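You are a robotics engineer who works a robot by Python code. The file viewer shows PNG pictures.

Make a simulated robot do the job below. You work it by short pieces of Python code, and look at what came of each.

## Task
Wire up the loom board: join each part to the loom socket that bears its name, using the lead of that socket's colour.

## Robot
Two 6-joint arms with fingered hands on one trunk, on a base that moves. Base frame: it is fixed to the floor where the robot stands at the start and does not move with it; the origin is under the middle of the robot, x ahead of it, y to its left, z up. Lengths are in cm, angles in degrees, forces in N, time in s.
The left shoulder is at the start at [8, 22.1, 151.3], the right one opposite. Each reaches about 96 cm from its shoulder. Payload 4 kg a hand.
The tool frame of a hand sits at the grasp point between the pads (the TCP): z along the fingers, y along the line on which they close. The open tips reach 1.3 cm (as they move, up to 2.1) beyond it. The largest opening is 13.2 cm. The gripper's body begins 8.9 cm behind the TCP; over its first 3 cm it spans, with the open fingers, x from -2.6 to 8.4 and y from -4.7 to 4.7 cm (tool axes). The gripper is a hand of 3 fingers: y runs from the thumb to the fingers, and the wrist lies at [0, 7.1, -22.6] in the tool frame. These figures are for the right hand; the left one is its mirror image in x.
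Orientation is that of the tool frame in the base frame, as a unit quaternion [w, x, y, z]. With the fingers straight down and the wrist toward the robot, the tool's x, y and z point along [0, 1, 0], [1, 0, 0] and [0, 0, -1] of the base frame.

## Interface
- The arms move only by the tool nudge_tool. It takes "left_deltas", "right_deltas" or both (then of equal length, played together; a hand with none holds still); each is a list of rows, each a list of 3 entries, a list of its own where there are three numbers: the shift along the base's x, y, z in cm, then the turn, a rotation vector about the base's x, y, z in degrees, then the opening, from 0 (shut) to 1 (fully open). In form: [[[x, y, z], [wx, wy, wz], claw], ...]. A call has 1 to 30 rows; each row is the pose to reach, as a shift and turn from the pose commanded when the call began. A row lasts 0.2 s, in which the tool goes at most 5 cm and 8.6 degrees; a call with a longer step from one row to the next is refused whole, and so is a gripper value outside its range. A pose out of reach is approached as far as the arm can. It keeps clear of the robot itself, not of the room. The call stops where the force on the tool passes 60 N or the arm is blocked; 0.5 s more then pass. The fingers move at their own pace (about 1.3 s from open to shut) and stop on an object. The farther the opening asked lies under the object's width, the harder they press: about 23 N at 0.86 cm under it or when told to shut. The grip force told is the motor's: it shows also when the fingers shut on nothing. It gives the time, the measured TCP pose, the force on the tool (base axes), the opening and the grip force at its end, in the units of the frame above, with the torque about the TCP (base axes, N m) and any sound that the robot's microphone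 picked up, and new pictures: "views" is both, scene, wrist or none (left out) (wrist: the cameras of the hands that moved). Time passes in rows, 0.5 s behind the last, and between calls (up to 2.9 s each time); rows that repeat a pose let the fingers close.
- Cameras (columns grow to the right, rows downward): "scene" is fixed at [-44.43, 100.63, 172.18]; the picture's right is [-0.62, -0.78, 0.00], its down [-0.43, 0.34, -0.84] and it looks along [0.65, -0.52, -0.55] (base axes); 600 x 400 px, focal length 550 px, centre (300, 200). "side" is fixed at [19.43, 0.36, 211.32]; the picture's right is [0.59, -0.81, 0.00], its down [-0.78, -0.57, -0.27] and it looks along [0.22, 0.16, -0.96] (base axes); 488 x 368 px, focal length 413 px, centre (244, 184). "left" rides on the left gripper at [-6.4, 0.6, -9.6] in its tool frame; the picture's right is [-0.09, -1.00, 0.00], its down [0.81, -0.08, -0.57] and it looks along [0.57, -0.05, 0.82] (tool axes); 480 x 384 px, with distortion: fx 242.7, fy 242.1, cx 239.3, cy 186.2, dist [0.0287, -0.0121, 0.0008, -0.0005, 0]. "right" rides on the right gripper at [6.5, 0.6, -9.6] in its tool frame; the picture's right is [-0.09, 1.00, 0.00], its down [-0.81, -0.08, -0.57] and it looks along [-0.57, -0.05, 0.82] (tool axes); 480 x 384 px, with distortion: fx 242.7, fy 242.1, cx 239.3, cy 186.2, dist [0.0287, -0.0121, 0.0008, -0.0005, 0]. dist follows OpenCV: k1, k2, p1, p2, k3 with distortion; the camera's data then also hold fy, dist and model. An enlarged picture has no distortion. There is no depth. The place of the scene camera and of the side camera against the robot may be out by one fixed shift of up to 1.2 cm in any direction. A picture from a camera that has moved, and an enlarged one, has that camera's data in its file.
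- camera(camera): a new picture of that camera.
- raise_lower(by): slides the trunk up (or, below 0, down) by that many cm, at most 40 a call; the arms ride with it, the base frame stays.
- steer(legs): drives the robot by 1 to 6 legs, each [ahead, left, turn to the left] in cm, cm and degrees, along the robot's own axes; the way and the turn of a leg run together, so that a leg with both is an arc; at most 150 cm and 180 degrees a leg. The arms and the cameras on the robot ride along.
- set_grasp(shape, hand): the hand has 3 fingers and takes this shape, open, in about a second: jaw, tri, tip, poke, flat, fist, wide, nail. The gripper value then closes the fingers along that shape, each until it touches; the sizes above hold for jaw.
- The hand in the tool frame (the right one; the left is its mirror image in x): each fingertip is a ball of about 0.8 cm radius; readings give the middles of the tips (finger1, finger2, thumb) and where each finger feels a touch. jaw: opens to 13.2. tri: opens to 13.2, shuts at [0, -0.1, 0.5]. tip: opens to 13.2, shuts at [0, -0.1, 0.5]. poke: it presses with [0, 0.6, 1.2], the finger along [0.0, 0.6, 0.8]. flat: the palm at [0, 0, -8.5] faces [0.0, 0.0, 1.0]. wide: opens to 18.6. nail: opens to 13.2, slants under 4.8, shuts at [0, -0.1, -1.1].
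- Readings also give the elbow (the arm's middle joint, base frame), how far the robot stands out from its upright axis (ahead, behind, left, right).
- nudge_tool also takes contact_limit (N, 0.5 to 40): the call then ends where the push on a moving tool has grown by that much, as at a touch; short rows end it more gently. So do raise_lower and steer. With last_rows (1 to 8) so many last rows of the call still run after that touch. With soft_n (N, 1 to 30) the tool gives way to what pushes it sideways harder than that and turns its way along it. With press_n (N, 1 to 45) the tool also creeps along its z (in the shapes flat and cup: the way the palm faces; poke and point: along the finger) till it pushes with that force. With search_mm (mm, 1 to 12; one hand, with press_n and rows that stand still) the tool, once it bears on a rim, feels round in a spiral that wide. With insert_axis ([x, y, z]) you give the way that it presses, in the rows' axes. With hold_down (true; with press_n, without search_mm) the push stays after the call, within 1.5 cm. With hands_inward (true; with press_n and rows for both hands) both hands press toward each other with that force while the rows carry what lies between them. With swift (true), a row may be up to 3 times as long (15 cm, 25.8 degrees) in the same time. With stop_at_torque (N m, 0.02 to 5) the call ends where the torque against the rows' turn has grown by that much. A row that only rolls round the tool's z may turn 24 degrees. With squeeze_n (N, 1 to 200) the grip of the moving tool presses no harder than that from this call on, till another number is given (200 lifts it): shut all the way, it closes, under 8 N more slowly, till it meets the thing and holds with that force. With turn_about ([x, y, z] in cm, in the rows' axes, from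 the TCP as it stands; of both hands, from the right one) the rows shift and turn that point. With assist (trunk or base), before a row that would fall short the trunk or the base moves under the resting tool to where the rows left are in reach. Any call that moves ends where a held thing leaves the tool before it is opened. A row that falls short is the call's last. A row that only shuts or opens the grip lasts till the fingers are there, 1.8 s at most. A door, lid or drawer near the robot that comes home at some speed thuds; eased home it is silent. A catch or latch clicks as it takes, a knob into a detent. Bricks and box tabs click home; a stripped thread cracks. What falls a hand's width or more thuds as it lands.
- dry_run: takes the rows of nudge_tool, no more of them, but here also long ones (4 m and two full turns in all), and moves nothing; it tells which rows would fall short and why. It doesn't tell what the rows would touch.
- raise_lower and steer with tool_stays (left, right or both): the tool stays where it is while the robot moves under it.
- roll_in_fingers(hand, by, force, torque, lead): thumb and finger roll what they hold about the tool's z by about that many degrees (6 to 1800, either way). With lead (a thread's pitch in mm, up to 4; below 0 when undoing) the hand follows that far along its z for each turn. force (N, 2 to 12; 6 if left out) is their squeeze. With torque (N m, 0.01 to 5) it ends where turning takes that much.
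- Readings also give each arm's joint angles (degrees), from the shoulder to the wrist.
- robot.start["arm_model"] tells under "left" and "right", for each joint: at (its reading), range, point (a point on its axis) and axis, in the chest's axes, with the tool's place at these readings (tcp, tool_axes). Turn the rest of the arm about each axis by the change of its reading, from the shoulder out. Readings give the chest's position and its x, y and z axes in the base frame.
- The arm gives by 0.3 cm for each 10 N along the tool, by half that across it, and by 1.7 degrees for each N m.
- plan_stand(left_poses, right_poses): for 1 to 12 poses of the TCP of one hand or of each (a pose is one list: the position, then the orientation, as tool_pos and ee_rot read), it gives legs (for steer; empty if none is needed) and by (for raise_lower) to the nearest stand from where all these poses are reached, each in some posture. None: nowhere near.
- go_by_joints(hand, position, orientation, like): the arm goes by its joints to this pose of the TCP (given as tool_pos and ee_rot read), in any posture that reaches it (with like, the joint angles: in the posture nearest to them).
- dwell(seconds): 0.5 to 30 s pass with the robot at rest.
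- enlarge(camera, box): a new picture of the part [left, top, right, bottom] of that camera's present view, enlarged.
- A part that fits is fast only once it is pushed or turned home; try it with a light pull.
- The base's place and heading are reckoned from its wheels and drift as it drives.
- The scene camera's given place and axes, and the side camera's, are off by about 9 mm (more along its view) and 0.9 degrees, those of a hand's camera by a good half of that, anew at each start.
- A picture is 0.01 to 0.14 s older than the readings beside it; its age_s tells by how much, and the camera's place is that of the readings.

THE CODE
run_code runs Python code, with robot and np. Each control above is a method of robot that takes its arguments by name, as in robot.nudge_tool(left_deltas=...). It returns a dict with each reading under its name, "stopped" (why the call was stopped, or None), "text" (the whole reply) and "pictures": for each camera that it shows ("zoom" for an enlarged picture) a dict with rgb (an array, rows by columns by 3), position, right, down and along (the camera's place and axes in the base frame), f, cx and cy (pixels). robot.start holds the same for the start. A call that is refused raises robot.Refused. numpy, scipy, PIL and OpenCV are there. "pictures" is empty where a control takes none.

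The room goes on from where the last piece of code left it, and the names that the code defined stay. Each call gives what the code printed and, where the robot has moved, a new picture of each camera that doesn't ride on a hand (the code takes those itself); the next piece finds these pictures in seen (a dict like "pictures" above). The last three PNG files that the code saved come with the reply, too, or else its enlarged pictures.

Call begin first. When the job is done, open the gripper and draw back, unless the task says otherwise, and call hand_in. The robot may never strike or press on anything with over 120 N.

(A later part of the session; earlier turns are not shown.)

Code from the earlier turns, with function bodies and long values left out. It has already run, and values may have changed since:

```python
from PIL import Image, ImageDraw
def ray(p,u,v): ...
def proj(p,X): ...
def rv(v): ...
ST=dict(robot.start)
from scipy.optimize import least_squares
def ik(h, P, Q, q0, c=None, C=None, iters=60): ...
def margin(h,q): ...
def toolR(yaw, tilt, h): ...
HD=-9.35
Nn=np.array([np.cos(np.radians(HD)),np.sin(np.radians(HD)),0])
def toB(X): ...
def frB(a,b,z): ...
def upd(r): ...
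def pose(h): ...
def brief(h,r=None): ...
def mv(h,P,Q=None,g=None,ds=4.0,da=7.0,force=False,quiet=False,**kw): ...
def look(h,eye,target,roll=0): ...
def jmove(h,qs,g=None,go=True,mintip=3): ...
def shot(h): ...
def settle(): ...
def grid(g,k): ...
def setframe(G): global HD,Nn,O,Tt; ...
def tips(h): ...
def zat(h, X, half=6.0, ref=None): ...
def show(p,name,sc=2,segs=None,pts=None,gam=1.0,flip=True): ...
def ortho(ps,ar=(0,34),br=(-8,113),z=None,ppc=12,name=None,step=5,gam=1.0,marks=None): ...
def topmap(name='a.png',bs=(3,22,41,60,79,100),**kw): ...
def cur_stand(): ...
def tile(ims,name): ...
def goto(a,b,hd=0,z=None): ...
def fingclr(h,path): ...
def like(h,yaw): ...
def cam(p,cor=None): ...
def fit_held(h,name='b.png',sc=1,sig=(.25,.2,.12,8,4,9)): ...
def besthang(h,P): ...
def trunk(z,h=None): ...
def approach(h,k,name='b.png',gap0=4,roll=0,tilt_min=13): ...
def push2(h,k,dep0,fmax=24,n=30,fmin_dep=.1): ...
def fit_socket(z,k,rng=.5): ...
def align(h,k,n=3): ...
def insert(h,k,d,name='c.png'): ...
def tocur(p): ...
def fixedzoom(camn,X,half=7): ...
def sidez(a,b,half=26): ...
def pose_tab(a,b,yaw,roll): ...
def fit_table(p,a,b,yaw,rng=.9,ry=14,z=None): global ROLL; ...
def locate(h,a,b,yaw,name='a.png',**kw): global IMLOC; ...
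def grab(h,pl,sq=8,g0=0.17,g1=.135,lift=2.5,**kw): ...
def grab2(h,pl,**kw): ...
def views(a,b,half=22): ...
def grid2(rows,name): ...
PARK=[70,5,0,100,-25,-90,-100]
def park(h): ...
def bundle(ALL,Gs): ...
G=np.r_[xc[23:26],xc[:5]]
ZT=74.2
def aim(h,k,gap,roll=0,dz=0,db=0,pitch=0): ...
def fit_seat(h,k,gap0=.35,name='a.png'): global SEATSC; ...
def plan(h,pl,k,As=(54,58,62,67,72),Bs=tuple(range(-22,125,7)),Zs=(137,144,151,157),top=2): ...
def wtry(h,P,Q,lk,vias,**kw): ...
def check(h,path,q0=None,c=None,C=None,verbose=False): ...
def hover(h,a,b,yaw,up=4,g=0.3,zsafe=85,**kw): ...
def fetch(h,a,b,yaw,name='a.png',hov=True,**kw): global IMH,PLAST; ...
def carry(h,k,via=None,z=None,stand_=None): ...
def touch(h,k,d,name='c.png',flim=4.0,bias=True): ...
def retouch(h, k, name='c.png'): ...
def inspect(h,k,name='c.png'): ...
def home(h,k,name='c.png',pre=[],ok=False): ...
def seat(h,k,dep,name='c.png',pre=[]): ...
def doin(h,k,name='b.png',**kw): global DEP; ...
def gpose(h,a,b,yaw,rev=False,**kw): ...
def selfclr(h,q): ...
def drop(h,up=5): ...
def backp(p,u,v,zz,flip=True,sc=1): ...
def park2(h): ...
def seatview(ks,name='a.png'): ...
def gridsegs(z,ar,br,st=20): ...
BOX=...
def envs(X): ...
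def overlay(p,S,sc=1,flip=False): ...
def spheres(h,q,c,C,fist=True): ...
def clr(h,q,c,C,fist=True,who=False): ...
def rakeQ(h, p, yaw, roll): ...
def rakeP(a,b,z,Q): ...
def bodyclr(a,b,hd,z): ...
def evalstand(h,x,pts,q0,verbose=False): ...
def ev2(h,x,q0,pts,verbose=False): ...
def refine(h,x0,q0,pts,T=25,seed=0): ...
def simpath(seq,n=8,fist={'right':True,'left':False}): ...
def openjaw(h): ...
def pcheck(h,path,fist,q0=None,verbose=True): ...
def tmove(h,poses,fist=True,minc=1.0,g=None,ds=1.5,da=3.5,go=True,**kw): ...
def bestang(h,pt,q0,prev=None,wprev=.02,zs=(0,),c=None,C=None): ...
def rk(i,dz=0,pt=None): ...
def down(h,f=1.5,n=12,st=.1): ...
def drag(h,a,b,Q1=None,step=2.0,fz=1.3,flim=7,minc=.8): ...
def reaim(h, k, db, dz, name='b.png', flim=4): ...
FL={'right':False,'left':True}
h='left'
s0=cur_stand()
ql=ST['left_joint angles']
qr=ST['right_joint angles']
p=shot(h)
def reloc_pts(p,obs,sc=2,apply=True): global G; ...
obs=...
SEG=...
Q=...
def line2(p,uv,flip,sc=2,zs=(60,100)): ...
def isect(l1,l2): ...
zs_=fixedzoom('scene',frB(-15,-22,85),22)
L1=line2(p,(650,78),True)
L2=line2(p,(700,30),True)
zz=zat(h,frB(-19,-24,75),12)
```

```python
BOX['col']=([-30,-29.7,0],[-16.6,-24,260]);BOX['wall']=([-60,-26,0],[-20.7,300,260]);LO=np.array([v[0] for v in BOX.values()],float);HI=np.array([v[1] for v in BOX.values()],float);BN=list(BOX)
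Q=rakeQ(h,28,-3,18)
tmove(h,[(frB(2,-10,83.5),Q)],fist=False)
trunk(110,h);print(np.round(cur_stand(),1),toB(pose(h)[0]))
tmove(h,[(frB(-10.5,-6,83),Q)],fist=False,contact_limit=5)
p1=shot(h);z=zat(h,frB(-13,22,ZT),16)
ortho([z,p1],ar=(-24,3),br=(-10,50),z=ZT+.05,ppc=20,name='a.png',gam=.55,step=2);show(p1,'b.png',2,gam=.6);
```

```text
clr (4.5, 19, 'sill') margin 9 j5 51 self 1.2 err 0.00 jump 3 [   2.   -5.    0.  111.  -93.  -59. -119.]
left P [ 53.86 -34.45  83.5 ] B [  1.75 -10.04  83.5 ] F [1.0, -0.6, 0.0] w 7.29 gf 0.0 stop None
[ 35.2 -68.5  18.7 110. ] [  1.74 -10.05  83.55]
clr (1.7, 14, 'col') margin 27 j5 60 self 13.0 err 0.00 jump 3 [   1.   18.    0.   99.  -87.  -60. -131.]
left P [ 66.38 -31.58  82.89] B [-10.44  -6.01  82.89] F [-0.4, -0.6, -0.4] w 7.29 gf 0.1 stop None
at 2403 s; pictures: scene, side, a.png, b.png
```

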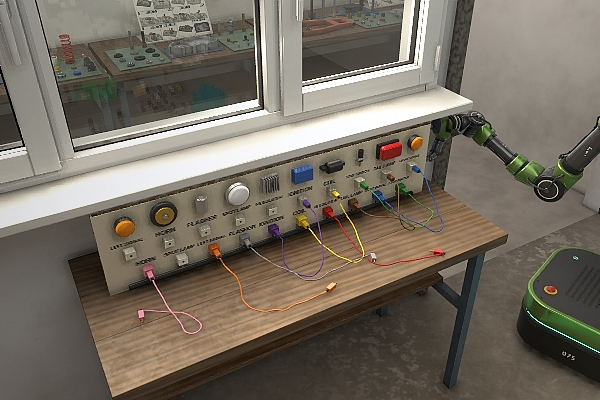

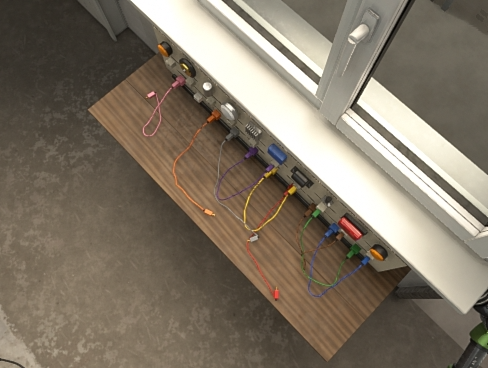

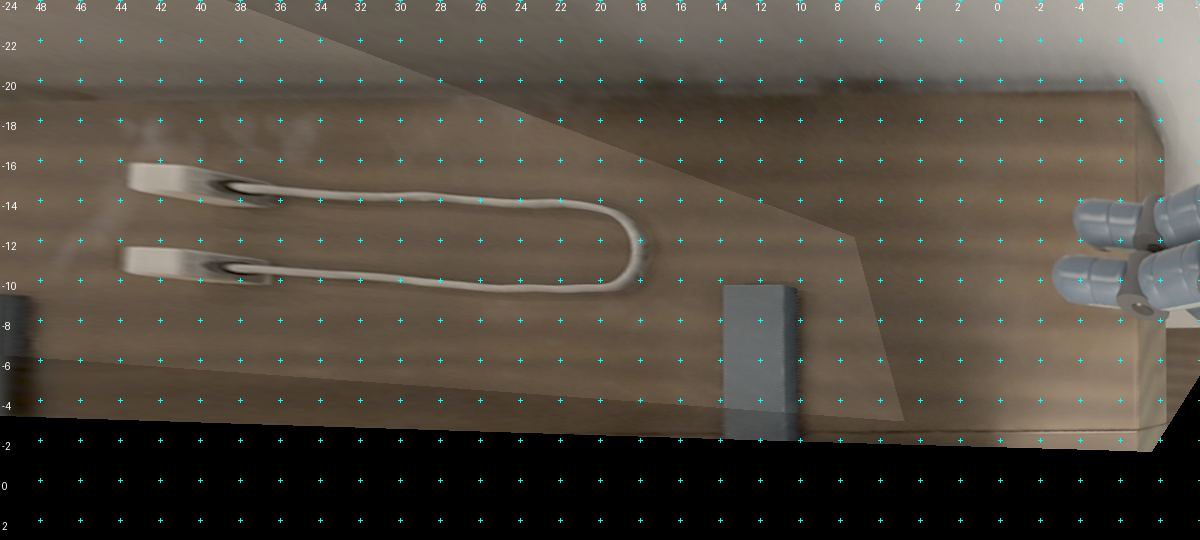

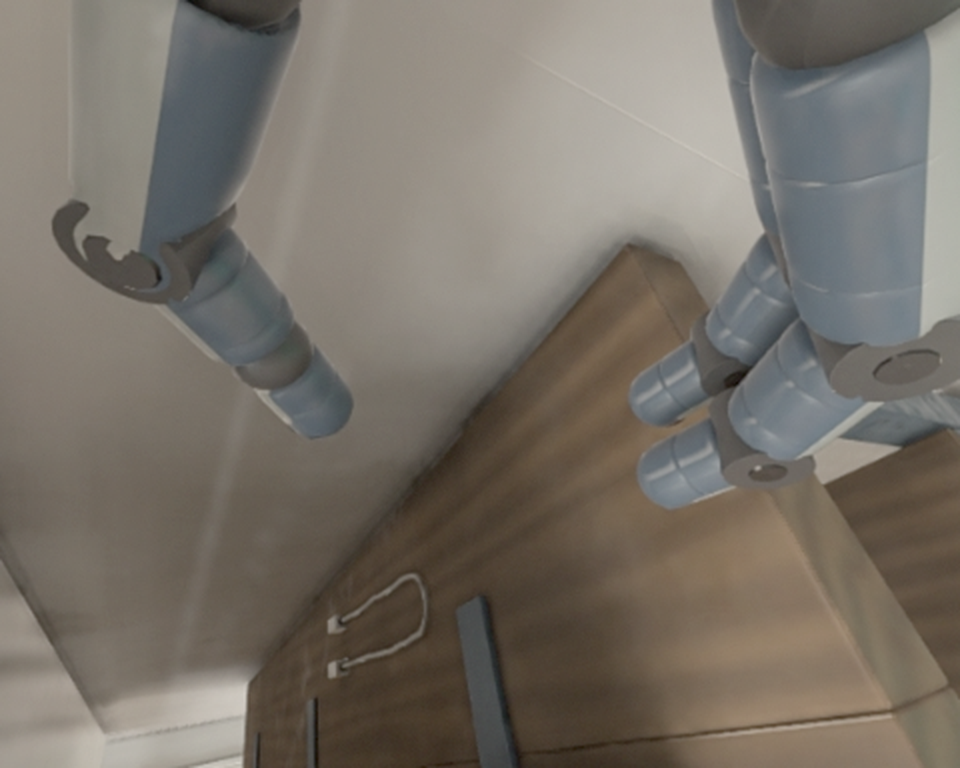

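```python
BOX['col']=([-30,-29.7,0],[-16.1,-24,260]);BOX['wall']=([-60,-26,0],[-20.1,300,260]);BOX['foot2']=([-10.2,10.3,ZT],[0,14,ZT+.7]);BOX['board']=([-1.5,0.2,ZT],[1.2,105,98.3])
LO=np.array([v[0] for v in BOX.values()],float);HI=np.array([v[1] for v in BOX.values()],float);BN=list(BOX)
WP=[(-12,20.8,75),(-15,13,75),(-15,4,75),(-14.5,-4.4,75),(-8,-4.6,75),(-1,-4.5,75),(8,-3.3,75),(14,-2.3,75),(21,-1.5,75),(28,0,75)]
ANG=[];q=[26,49,0,45,-70,-39,-106];prev=np.array([49,4,8.])
for i,pt in enumerate(WP):
    prev,q=bestang(h,pt,q,prev,wprev=.012,zs=(0,2) if i<4 else (0,));ANG.append(prev)
```

```text
(-12, 20.8, 75) [48. -3.  4.] [  25.   51.    0.   42.  -76.  -48. -105.] (2.1, 24, 'table')
(-15, 13, 75) [48.  9. -0.] [  20.   38.    0.   65.  -65.  -47. -117.] (2.2, 28, 'table')
(-15, 4, 75) [48.  9. -0.] [  13.   29.    0.   81.  -65.  -56. -121.] (2.2, 28, 'table')
(-14.5, -4.4, 75) [52. 18.  9.] [   9.   20.    0.   99.  -48.  -55. -144.] (2.5, 28, 'table')
(-8, -4.6, 75) [57. 15. 10.] [  13.   15.    0.  109.  -39.  -62. -152.] (2.8, 28, 'table')
(-1, -4.5, 75) [59. 15.  9.] [  19.    8.    0.  119.  -32.  -64. -159.] (2.9, 24, 'table')
(8, -3.3, 75) [70. 11. -0.] [  30.    9.    0.  125.  -27.  -78. -158.] (3.2, 28, 'table')
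(14, -2.3, 75) [70.  7. -2.] [  37.    6.    0.  129.  -25.  -79. -159.] (3.2, 28, 'table')
(21, -1.5, 75) [70. -6. -2.] [  43.    4.    0.  131.  -30.  -82. -155.] (3.2, 28, 'table')
(28, 0, 75) [ 70. -16.  -2.] [  52.    4.    0.  131.  -32.  -82. -154.] (3.2, 28, 'table')
at 2403 s; pictures: none, as the robot has not moved
```

```python
P,Q=pose(h);tmove(h,[(frB(-6,-13,83),Q)],fist=False,g=1)
upd(robot.set_grasp(shape='fist',hand=h));upd(robot.dwell(seconds=1));print(ST[h+'_fingertips'])
tmove(h,[rk(4,0,(-8,-10,77.5)),rk(3,2)],contact_limit=5)
tmove(h,[rk(2,2),rk(1,2)],contact_limit=4)
p=shot(h);im0=show(p,None,1,gam=.6,pts=[frB(-12,20.8,ZT)])
tmove(h,[rk(0,2)],contact_limit=4);print(toB(tips(h)[2]))
p=shot(h);tile([im0,show(p,None,1,gam=.6,pts=[frB(-12,20.8,ZT)])],'a.png')
```

```text
clr (2.0, 14, 'col') margin 36 j5 61 self 16.2 err 0.02 jump 2 [  -6.    9.    0.  111.  -88.  -66. -135.]
left P [ 61.22 -38.05  83.03] B [ -5.91 -12.94  83.03] F [-0.7, -0.4, 0.4] w 13.18 gf 0.0 stop None
[[-1.14, -3.43, -7.48], [1.26, -3.41, -7.59], [0.01, 0.53, 0.45]]
clr (3.0, 13, 'sill') margin 20 j5 57 self 16.4 err 0.02 jump 5 [   9.   21.    0.  100.  -46.  -57. -147.]
left P [ 70.58 -30.61  77.59] B [-14.53  -4.65  77.59] F [-0.1, -0.2, -0.9] w 0.0 gf 0.1 stop None
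clr (2.1, 14, 'col') margin 29 j5 49 self 24.7 err 0.00 jump 4 [  20.   39.    0.   68.  -63.  -49. -121.]
left P [ 72.79 -13.37  77.42] B [-15.12  12.72  77.42] F [-0.2, -1.4, 0.6] w 0.0 gf 0.0 stop None
clr (2.4, 14, 'wall') margin 44 j5 49 self 35.1 err 0.00 jump 5 [  25.   51.    0.   46.  -73.  -49. -109.]
left P [70.49 -5.06 77.77] B [-12.05  20.78  77.77] F [-1.0, 0.1, -0.2] w 0.0 gf 0.1 stop None
[-12.02  20.68  77.08]
at 2427 s; pictures: scene, side, a.png
```

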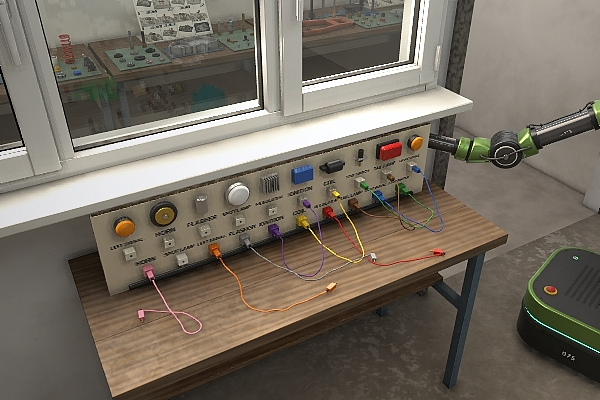

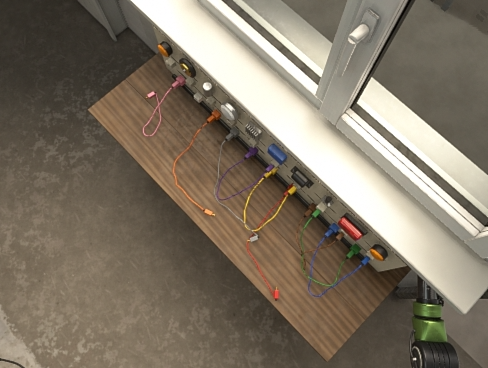

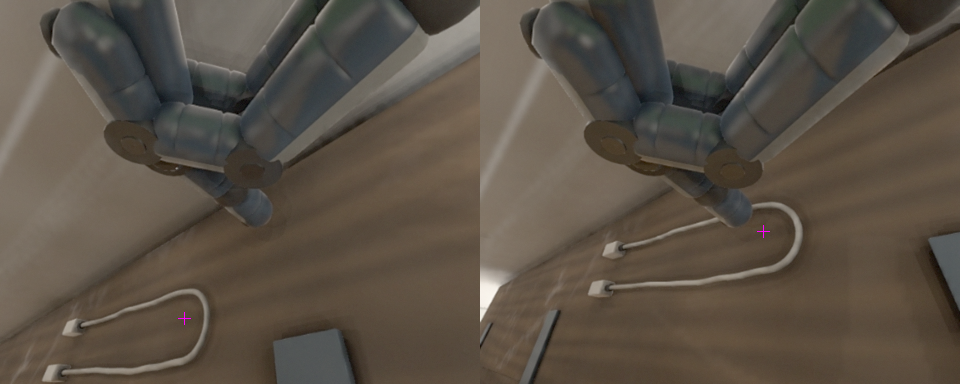

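```python
tmove(h,[rk(0,.35)],contact_limit=3,ds=.5);down(h)
drag(h,-14.8,17,rakeQ(h,*ANG[1]),step=1.5)
ims=[show(shot(h),None,1,gam=.6)]
drag(h,-15.5,10)
ims.append(show(shot(h),None,1,gam=.6))
drag(h,-15.3,3,rakeQ(h,49,11,2))
ims.append(show(shot(h),None,1,gam=.6));tile(ims,'a.png')
```

```text
clr (2.4, 14, 'wall') margin 41 j5 48 self 39.6 err 0.00 jump 3 [  25.   51.    0.   43.  -75.  -48. -106.]
left P [70.37 -5.15 75.9 ] B [-11.94  20.68  75.9 ] F [0.6, 0.2, 0.7] w 0.0 gf 0.1 stop None
down 8 [ 0.  -0.8  3. ] [-11.83  21.34  74.7 ]
clr (1.6, 24, 'table') margin 45 j5 43 self 36.0 err 0.00 jump 4 [  23.   42.    0.   58.  -67.  -43. -114.]
(-12.6,20.4,74.67) 1.1/1.6 (-13.4,19.2,74.76) 0.7/2.0 (-14.2,17.7,74.87) 0.2/0.7 (-15.0,17.0,74.72) 1.0/1.6
clr (1.7, 28, 'table') margin 54 j5 45 self 32.3 err 0.00 jump 3 [  17.   35.    0.   71.  -65.  -51. -118.]
(-15.1,15.4,74.78) 1.3/2.7 (-15.3,13.5,74.69) 1.1/1.7 (-15.3,11.9,74.85) 1.0/1.6 (-15.5,10.1,74.85) 0.4/0.3
clr (1.8, 24, 'table') margin 46 j5 52 self 28.1 err 0.02 jump 3 [  12.   28.    0.   84.  -61.  -55. -126.]
(-15.4,8.1,74.86) 0.2/0.1 (-15.5,6.4,74.81) 0.8/1.7 (-15.3,4.7,74.73) 0.3/1.1 (-15.4,3.2,74.97) 1.3/2.9
at 2459 s; pictures: scene, side, a.png
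```

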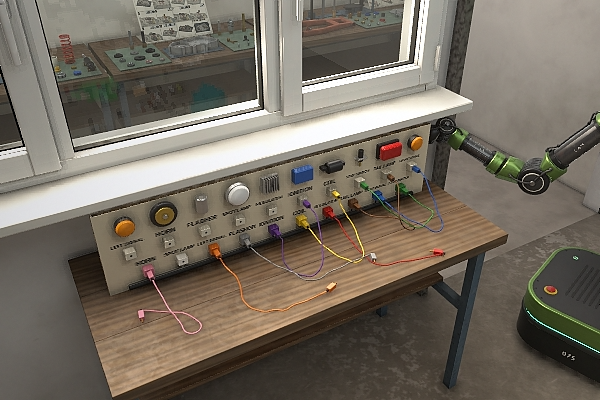

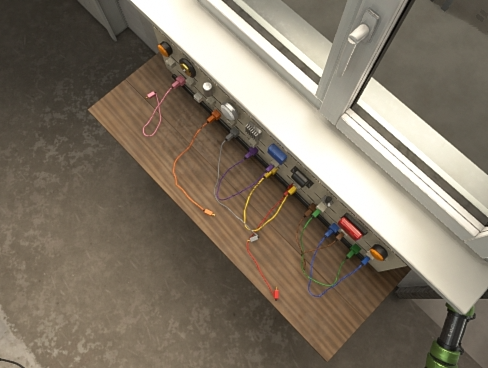

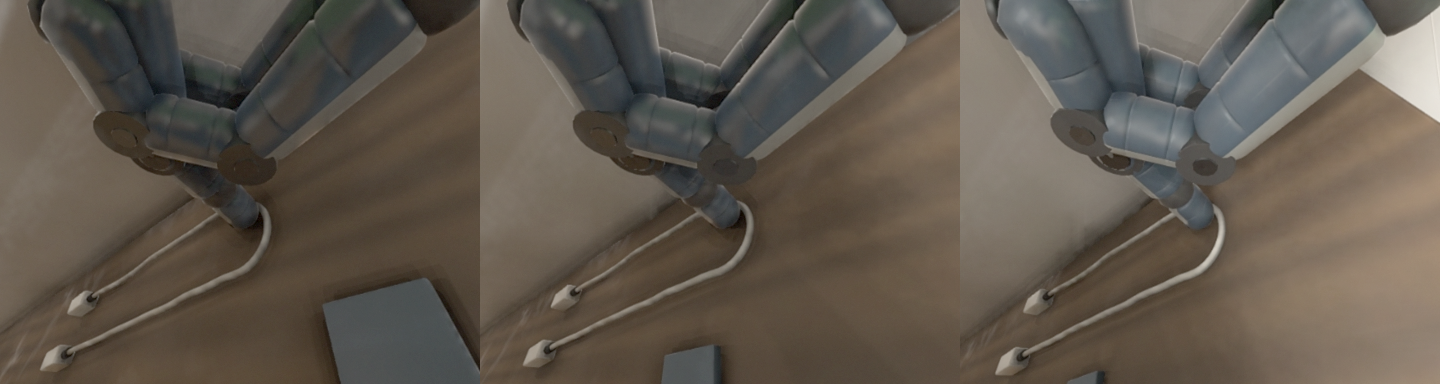

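```python
drag(h,-15,-4.7,rakeQ(h,*ANG[3]))
p=shot(h);z=zat(h,frB(-12,14,ZT),12)
ortho([z,p],ar=(-24,3),br=(-10,30),z=ZT+.05,ppc=20,name='a.png',gam=.6,step=2);show(p,'b.png',1,gam=.6);
```

```text
clr (1.9, 14, 'col') margin 29 j5 55 self 22.9 err 0.00 jump 3 [   8.   19.    0.   99.  -49.  -55. -143.]
(-15.2,0.8,74.83) 0.7/2.9 (-15.2,-1.1,74.76) 0.5/0.8 (-15.0,-3.2,75.01) 0.1/0.4 (-15.1,-4.9,74.65) 1.7/3.8
at 2466 s; pictures: scene, side, a.png, b.png
```

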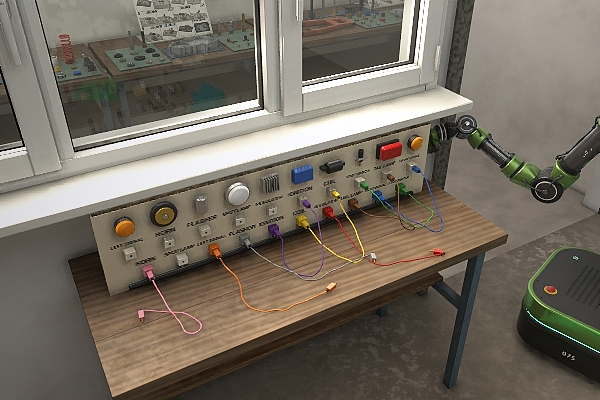

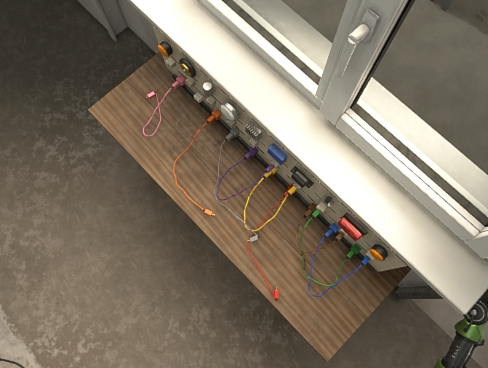

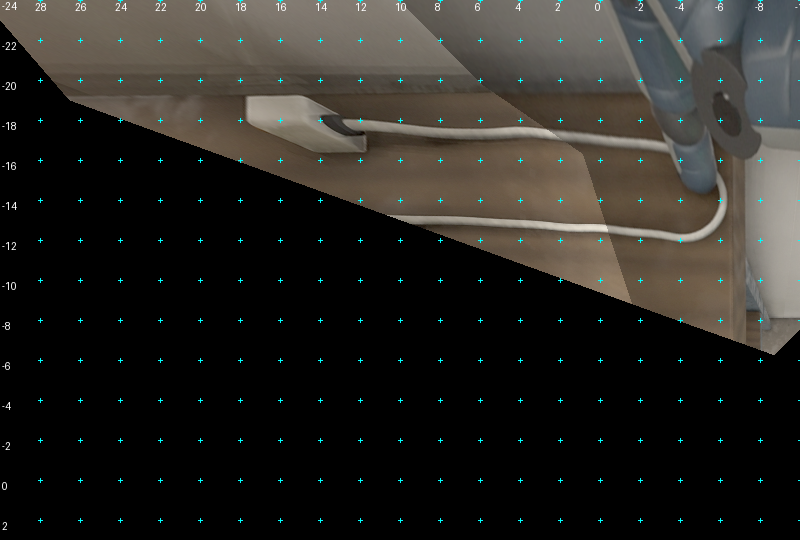

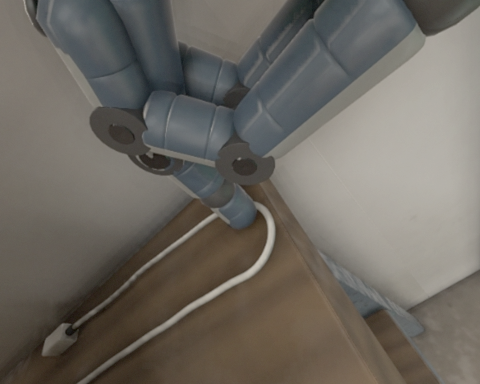

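```python
drag(h,-8,-4.3,rakeQ(h,*ANG[4]))
ims=[show(shot(h),None,1,gam=.6)]
drag(h,-1,-4.2,rakeQ(h,*ANG[5]))
ims.append(show(shot(h),None,1,gam=.6))
drag(h,3,-4,rakeQ(h,60,14,6))
drag(h,8,-3.3,rakeQ(h,*ANG[6]))
ims.append(show(shot(h),None,1,gam=.6));tile(ims,'a.png')
```

```text
clr (2.3, 28, 'table') margin 20 j5 56 self 20.6 err 0.00 jump 2 [  13.   14.    0.  109.  -40.  -61. -152.]
(-13.4,-5.1,74.82) 0.8/2.5 (-11.5,-4.7,74.82) 0.7/2.1 (-9.7,-4.5,74.95) 0.1/0.8 (-7.9,-4.3,74.83) 1.4/3.1
clr (2.6, 28, 'table') margin 14 j5 62 self 16.9 err 0.00 jump 2 [  19.    8.    0.  119.  -32.  -63. -158.]
(-6.0,-4.3,74.72) 0.8/2.1 (-4.5,-4.2,74.84) 0.7/1.5 (-2.9,-4.3,74.86) 1.2/2.8 (-0.9,-4.3,74.92) 0.1/0.1
clr (2.8, 28, 'table') margin 14 j5 64 self 15.3 err 0.02 jump 1 [  23.    5.    0.  124.  -31.  -65. -158.]
(1.1,-4.2,74.85) 0.1/0.0 (3.0,-4.0,75.00) 1.0/1.8
clr (2.8, 24, 'table') margin 14 j5 68 self 15.8 err 0.00 jump 2 [  30.    8.    0.  125.  -27.  -78. -158.]
(4.7,-3.6,74.90) 1.7/3.2 (6.4,-3.5,74.85) 0.5/0.9 (8.0,-3.1,74.91) 1.1/2.1
at 2486 s; pictures: scene, side, a.png
```

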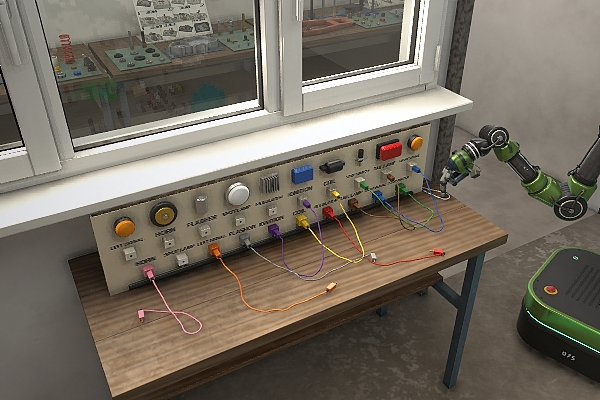

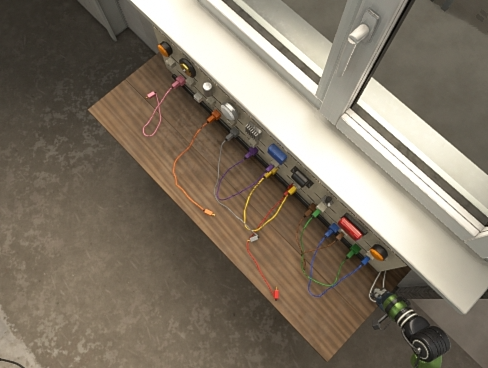

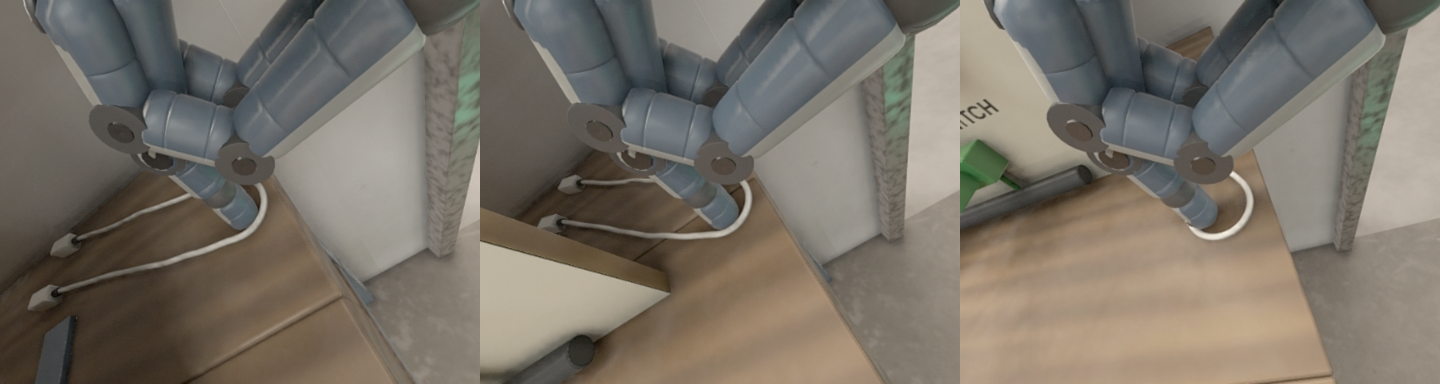

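```python
drag(h,14,-2.6,rakeQ(h,*ANG[7]))
drag(h,21,-2.2,rakeQ(h,*ANG[8]))
ims=[Image.fromarray(sidez(12,1,17)['rgb'])]
drag(h,29,-1.5,rakeQ(h,*ANG[9]))
ims.append(Image.fromarray(sidez(16,3,18)['rgb']).resize(ims[0].size));tile(ims,'a.png')
```

```text
clr (3.1, 28, 'table') margin 13 j5 78 self 15.3 err 0.02 jump 2 [  36.    4.    0.  130.  -26.  -79. -159.]
(10.1,-3.0,74.79) 2.4/4.4 (12.1,-3.0,74.88) 1.1/2.4 (14.1,-2.6,75.04) 0.1/0.7
clr (3.2, 28, 'table') margin 14 j5 80 self 14.2 err 0.01 jump 1 [  42.    3.    0.  132.  -31.  -82. -155.]
(15.8,-2.8,75.04) 0.4/0.6 (17.5,-2.6,75.10) 0.3/0.5 (19.4,-2.4,75.03) 0.4/1.2 (21.0,-2.4,74.85) 0.5/1.1
clr (3.1, 28, 'table') margin 13 j5 82 self 13.1 err 0.01 jump 2 [  52.    1.    0.  134.  -31.  -82. -154.]
(22.7,-2.1,74.98) 0.4/0.1 (24.4,-2.0,74.86) 0.6/0.6 (26.0,-1.8,74.96) 1.4/3.2 (27.7,-1.7,75.05) 0.4/1.1 (29.3,-1.5,75.03) 0.3/0.2
at 2506 s; pictures: scene, side, a.png
```

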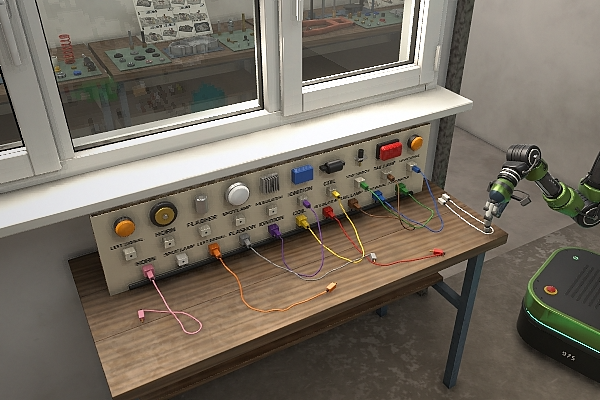

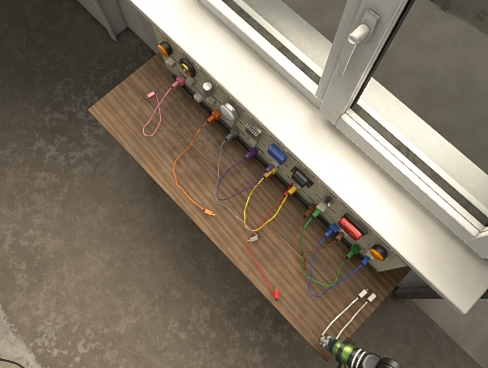

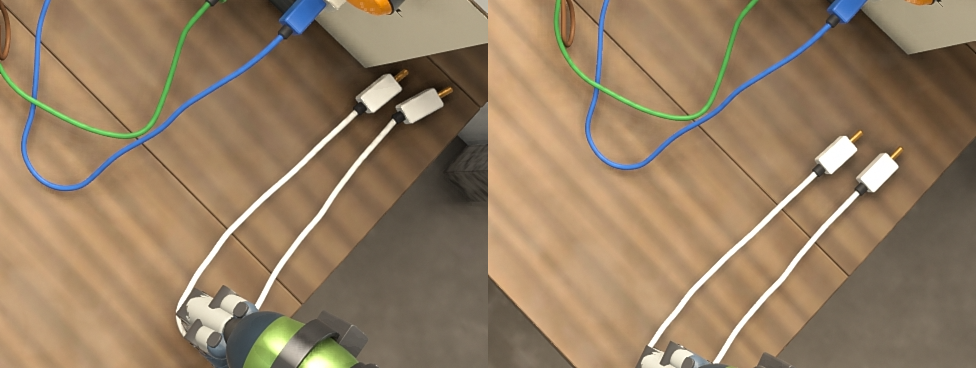

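```python
drag(h,29.3,12)
P,Q=pose(h);tmove(h,[(P+[0,0,5],Q)])
s0=cur_stand();ql=ST['left_joint angles'];qr=ST['right_joint angles']
simpath([(s0,ql,qr),((*s0[:3],150),ql,qr),((63,-66,s0[2],150),ql,qr),((63,-66,0,150),ql,qr)],fist=FL)
trunk(150);goto(63,-66,19,None);goto(63,-66,0,None)
upd(robot.set_grasp(shape='poke',hand=h));print(openjaw(h))
jmove('left',[PARK],g=.3)
goto(63,22,0,None)
jmove('right',[PARK],g=.3)
topmap(bs=(3,22,41))
```

```text
clr (3.3, 28, 'table') margin 15 j5 75 self 14.3 err 0.00 jump 3 [  58.   18.    0.  111.  -27.  -75. -156.]
(29.1,0.4,74.96) 1.3/2.7 (29.2,2.5,74.97) 0.2/0.2 (29.1,4.4,75.05) 0.4/0.1 (29.1,6.1,74.98) 1.9/2.6 (29.0,8.2,75.00) 0.6/1.1 (29.2,9.8,75.10) 0.5/1.0 (29.2,12.0,74.95) 0.7/1.7
clr (4.4, 28, 'table') margin 13 j5 77 self 24.1 err 0.02 jump 2 [  58.   23.    0.  114.  -26.  -82. -159.]
left P [ 28.69 -10.39  80.55] B [29.07 11.55 80.55] F [0.0, -0.6, -0.4] w 0.0 gf 0.1 stop None
[ 35. -68.  19. 150.] L (8.3, 28, 'table') R (26.3, 29, 'rwall') body 32.6 self 8.9
[ 63. -66.  19. 150.] L (27.8, 7, 'sill') R (26.3, 29, 'rwall') body 31.0 self 8.9
[ 63 -66   0 150] L (34.4, 24, 'parts') R (26.5, 24, 'rwall') body 35.1 self 8.9
Traceback (most recent call last):
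  File "code229", line 5, in <module>
    trunk(150);goto(63,-66,19,None);goto(63,-66,0,None)
    ~~~~~^^^^^
  File "code83", line 3, in trunk
    r=upd(robot.raise_lower(by=float(z-chest()[0][2]),**({'tool_stays':h} if h else {})))
          ~~~~~~~~~~~~~~~~~^^^^^^^^^^^^^^^^^^^^^^^^^^^^^^^^^^^^^^^^^^^^^^^^^^^^^^^^^^^^^
Refused: 40.05 is not a number from -40 to 40
at 2519 s; pictures: scene, side
```

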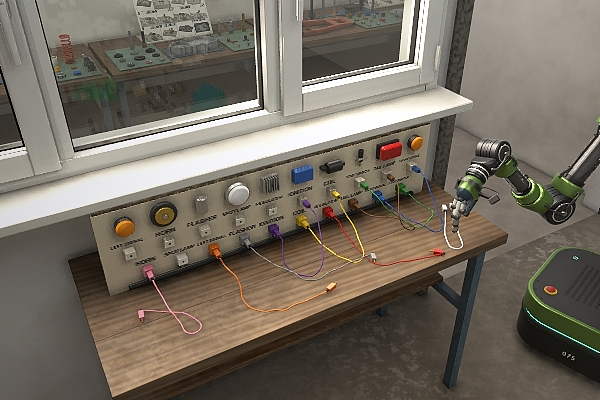

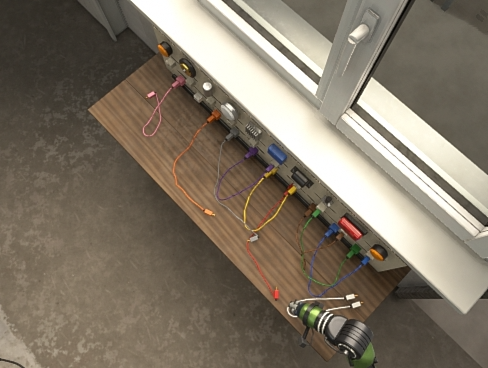

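```python
trunk(149.5);goto(64,-66,19,None);goto(64,-66,0,None)
upd(robot.set_grasp(shape='poke',hand=h));print(openjaw(h))
jmove('left',[PARK],g=.3)
goto(65,28,0,None)
jmove('right',[PARK],g=.3)
topmap(bs=(3,22,41))
```

```text
stand [ 64.  -65.8  18.7 149.5]
stand [ 63.8 -65.8  -0.5 149.5]
None [[-1.19, -5.84, -4.51], [1.24, -6.03, -4.52], [0.01, -1.14, 1.36]]
poke [[-1.23, 7.39, 0.63], [1.22, 7.41, 0.65], [-0.06, -7.56, 0.38]]
True
tip clr 21.4 n 11
left P [ 15.3  -21.45  94.85] B [41.36 -0.72 94.85] F [0.0, -1.1, -0.4] w 4.08 gf 0.1 stop None
[70.5, 4.8, 0.0, 100.8, -25.0, -90.2, -100.8]
stand [ 64.3  26.7  -0.4 149.4]
tip clr 36.5 n 7
right P [ 10.76 -59.2   94.32] B [ 42.34 -38.73  94.32] F [-0.9, 0.4, 0.2] w 3.87 gf 0.1 stop None
[70.4, 5.0, 0.0, 99.8, -24.7, -89.6, -100.1]
at 2548 s; pictures: scene, side, a.png
```

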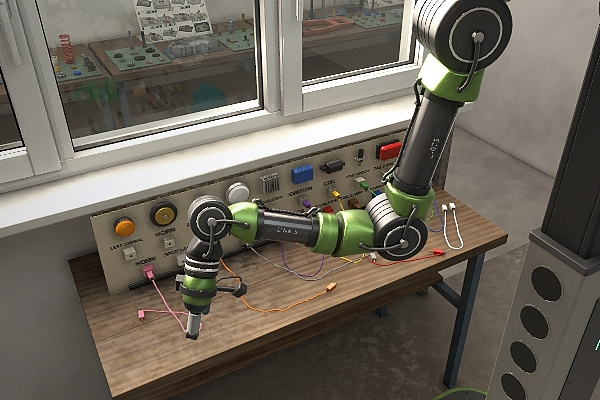

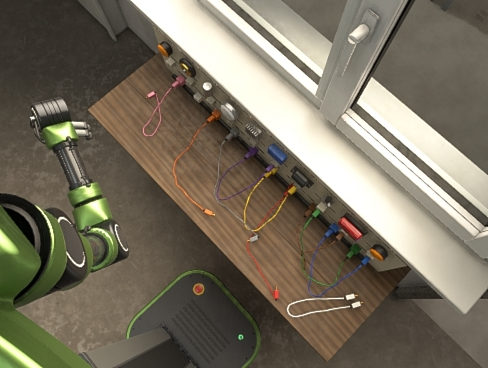

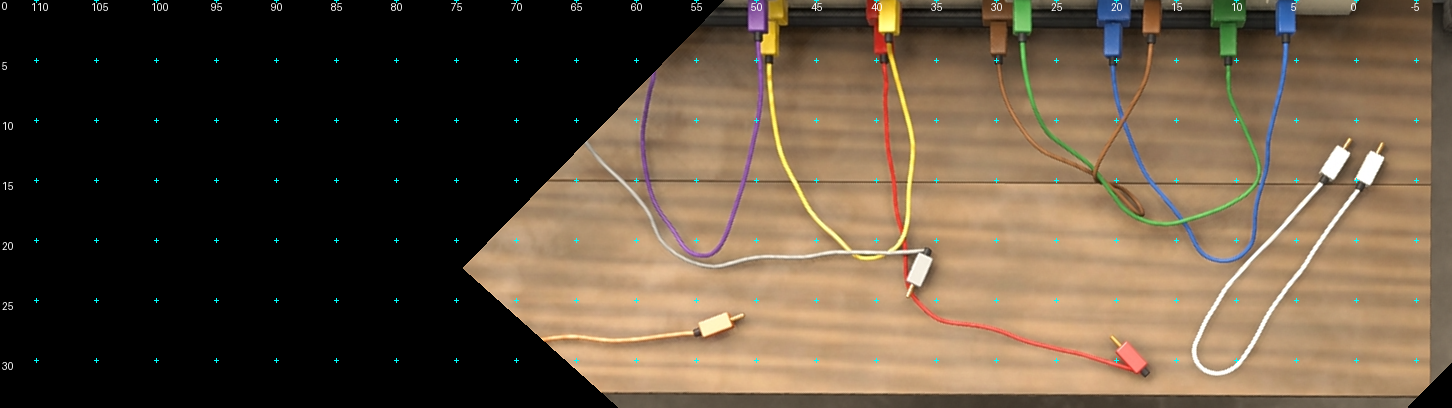

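```python
h='right'
wtry(h,frB(19,5,88),toolR(HD,18,h),like(h,0),[[frB(26,-15,93)],[]],g=.45);settle();print(ST[h+'_joint angles'])
p=shot(h)
SEG=[(frB(a,-6.7,ZT),frB(a+5,-6.7,ZT)) for a in np.arange(-20.1,30,5)]+[(frB(.9,.4,z_),frB(.9,.4,z_+4)) for z_ in np.arange(ZT,96,4)]+[(frB(.9,b,ZT),frB(.9,b+3,ZT)) for b in np.arange(.4,20,3)]
show(p,'a.png',2,segs=SEG,pts=[grid(G,k)-Nn*3.3 for k in('T9','B9','T8','B8','B7','T7')]+[frB(13.4,1.7,ZT+1.2),frB(13.9,-1.3,ZT+1.2)]);
```

```text
[-14.5, -10.6, 0.0, 103.0, -43.1, -87.5, -69.2]
at 2553 s; pictures: scene, side, a.png
```

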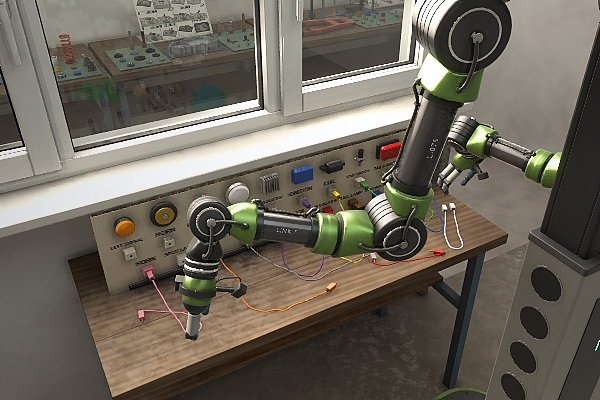

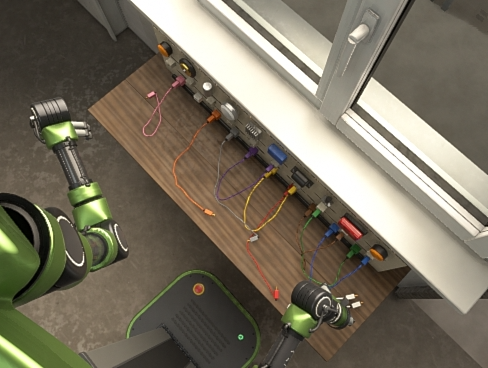

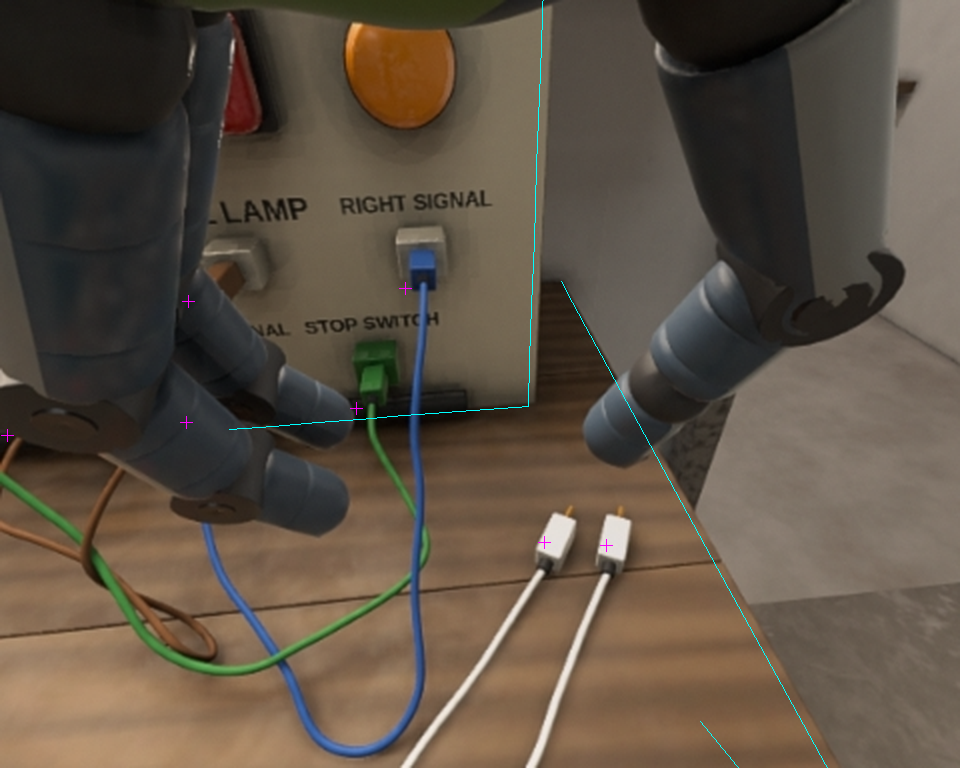

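```python
reloc_pts(p,[(grid(G,'T9')-Nn*3.3,(424,285)),(grid(G,'B9')-Nn*3.3,(372,405)),(frB(.9,.7,ZT),(536,403))])
c1=backp(p,556,540,ZT+1.1,sc=2);print(c1)
hover(h,c1[0],c1[1],-30);pl=locate(h,c1[0],c1[1],-30,rng=1.0,ry=18);show(shot(h),'b.png',1);print(ST[h+'_joint angles'])
```

```text
reloc [-0.08  0.15 -0.89  0.02] [0.1 0.3 0.3]
[13.48  1.94 75.3 ]
plug a 13.15 b 1.89 yaw -32.2 roll 0 score 0.61
[-3.3, 10.0, 0.0, 68.5, -32.7, -93.0, -51.3]
at 2556 s; pictures: scene, side, a.png, b.png
```

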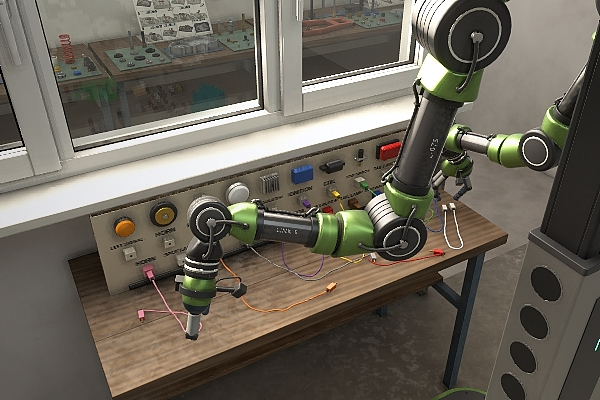

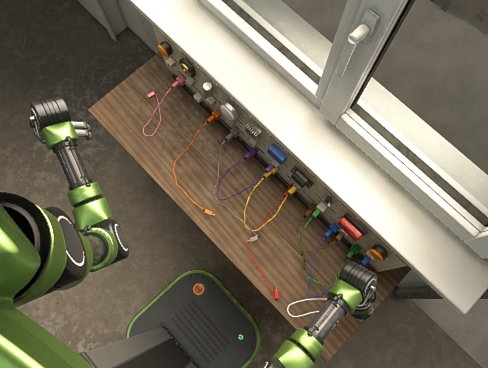

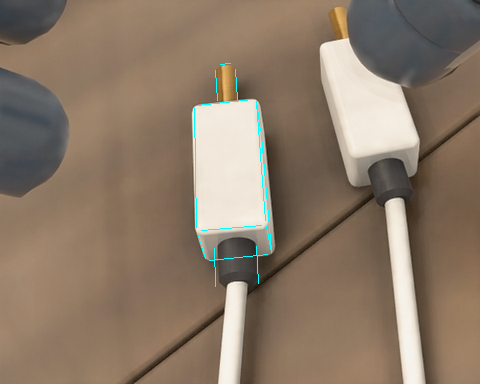

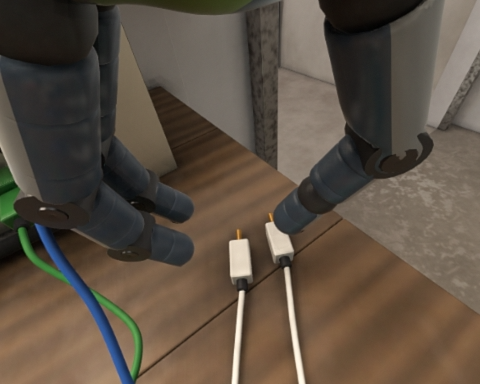

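```python
ok=fetch(h,*pl,hov=False,back=.12,g0=.14,g1=.135)
```

```text
plug a 13.15 b 1.89 yaw -32.2 roll -0 score 0.60
plug a 13.04 b 1.83 yaw -31.5 roll 0 score 0.59
tips over table [0.85 1.04 0.83] err(tool) [-0.05  0.11  0.08] F [-1.42 -0.45  3.12]
F [0.15, -0.73, 1.58] w 1.0
w 1.0 gf 7.6
['right_fingertips: [[1.15, 1.24, 0.48], [-1.18, 1.25, 0.49], [-0.01, -1.33, 0.32]]', 'right_touch: [[1.2, 0.66, 0.42], [-1.12, 0.59, 0.55], [-0.01, -0.7, 0.31]]']
held fit [-0.05  0.1   0.04  2.71  1.76 -1.44] score 0.45 in tool [ 0.05 -0.06  0.67] axis [-0.99 -0.03  0.17]
GOOD
at 2566 s; pictures: scene, side, a.png
```

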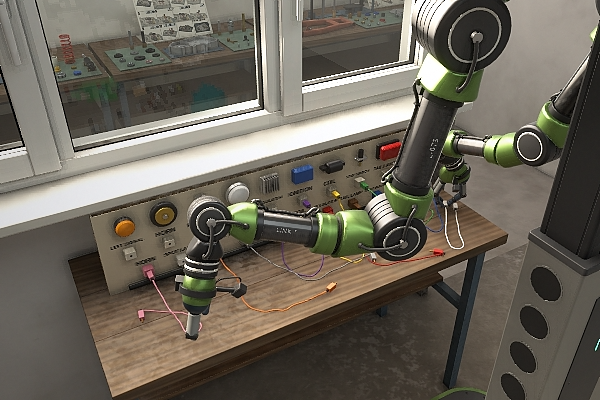

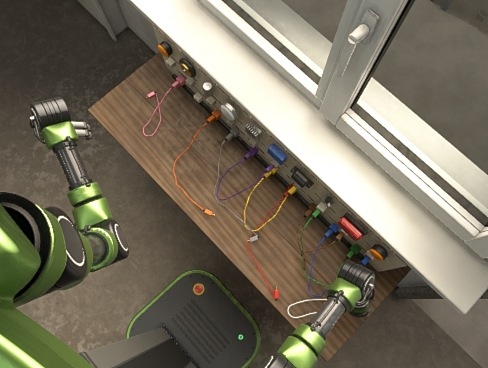

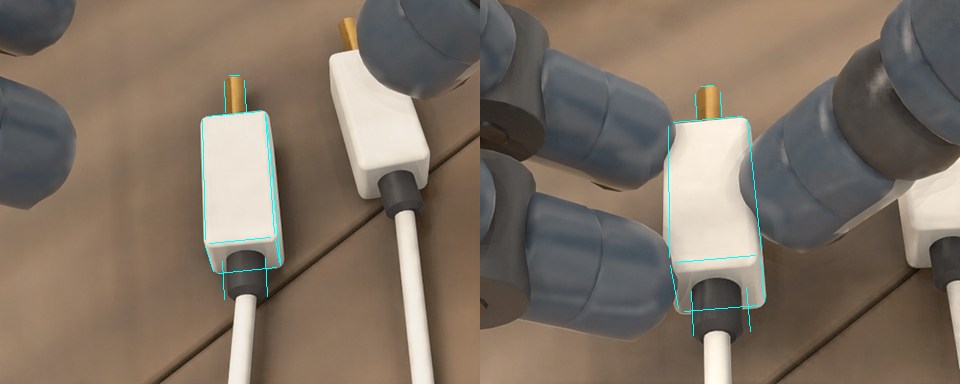

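```python
P,Q=pose(h);mv(h,frB(17,0,81),Q,ds=1.2,force=True,quiet=True)
Pg=frB(17,0,117);m,yw,tl,q=besthang(h,Pg)
wtry(h,Pg,toolR(HD+yw,tl,h),q,[[frB(19,0,95)],[frB(16,0,95)],[]],ds=1.5);settle();brief(h)
trunk(158)
Pg=frB(20,-10,128);m,yw,tl,q=besthang(h,Pg)
wtry(h,Pg,toolR(HD+yw,tl,h),q,[[]],ds=1);upd(robot.dwell(seconds=2))
Image.fromarray(fixedzoom('scene',frB(20,-5,95),35)['rgb']).save('a.png');brief(h)
```

```text
[(17, 60, 65, [39.0, -6.0, 0.0, 127.0, 55.0, -74.0, -155.0]), (14, 60, 50, [33.0, -2.0, 0.0, 133.0, 39.0, -82.0, -152.0]), (11, 60, 35, [25.0, 2.0, 0.0, 136.0, 23.0, -91.0, -152.0])]
right P [ 39.99 -23.82 116.78] B [ 16.79   0.1  116.78] F [1.0, -0.6, -0.1] w 1.01 gf 8.2 stop None
[(15, 60, 65, [55.0, 4.0, 0.0, 122.0, 64.0, -87.0, -157.0]), (15, 60, 50, [50.0, 7.0, 0.0, 128.0, 51.0, -94.0, -157.0]), (12, 60, 35, [43.0, 10.0, 0.0, 133.0, 36.0, -101.0, -160.0])]
right P [ 35.9  -33.69 127.99] B [ 19.92 -10.12 127.99] F [-0.7, 0.3, 0.0] w 0.84 gf 8.8 stop None
at 2582 s; pictures: scene, side, a.png
```

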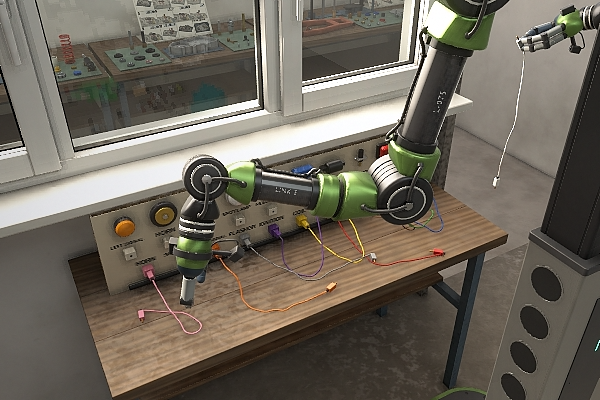

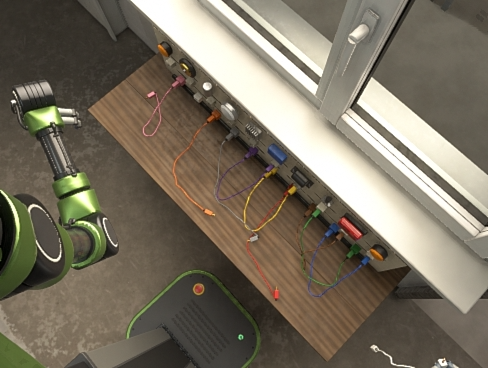

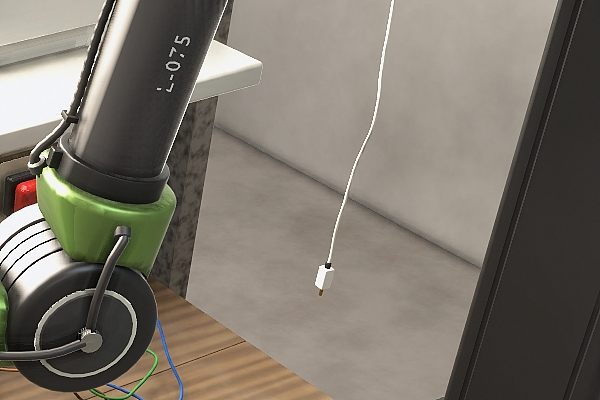

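```python
goto(65,120,0,None);print(toB(pose(h)[0]))
for bb in(98,102): besthang(h,frB(22,bb,124))
topmap(bs=(41,60,79,100))
```

```text
stand [ 64.6 119.7   0.1 157.8]
[ 19.63  82.31 128.  ]
[(4, 60, 50, [29.0, -15.0, 0.0, 143.0, 36.0, -77.0, -151.0]), (3, 60, 65, [37.0, -19.0, 0.0, 137.0, 54.0, -70.0, -156.0]), (2, 0, 65, [-27.0, -32.0, 0.0, 145.0, -65.0, -80.0, -45.0])]
[(5, 0, 65, [-38.0, -28.0, 0.0, 142.0, -69.0, -90.0, -43.0]), (2, 60, 50, [19.0, -18.0, 0.0, 145.0, 28.0, -73.0, -144.0]), (2, 0, 35, [-27.0, -8.0, 0.0, 145.0, -57.0, -113.0, -85.0])]
at 2588 s; pictures: scene, side, a.png
```

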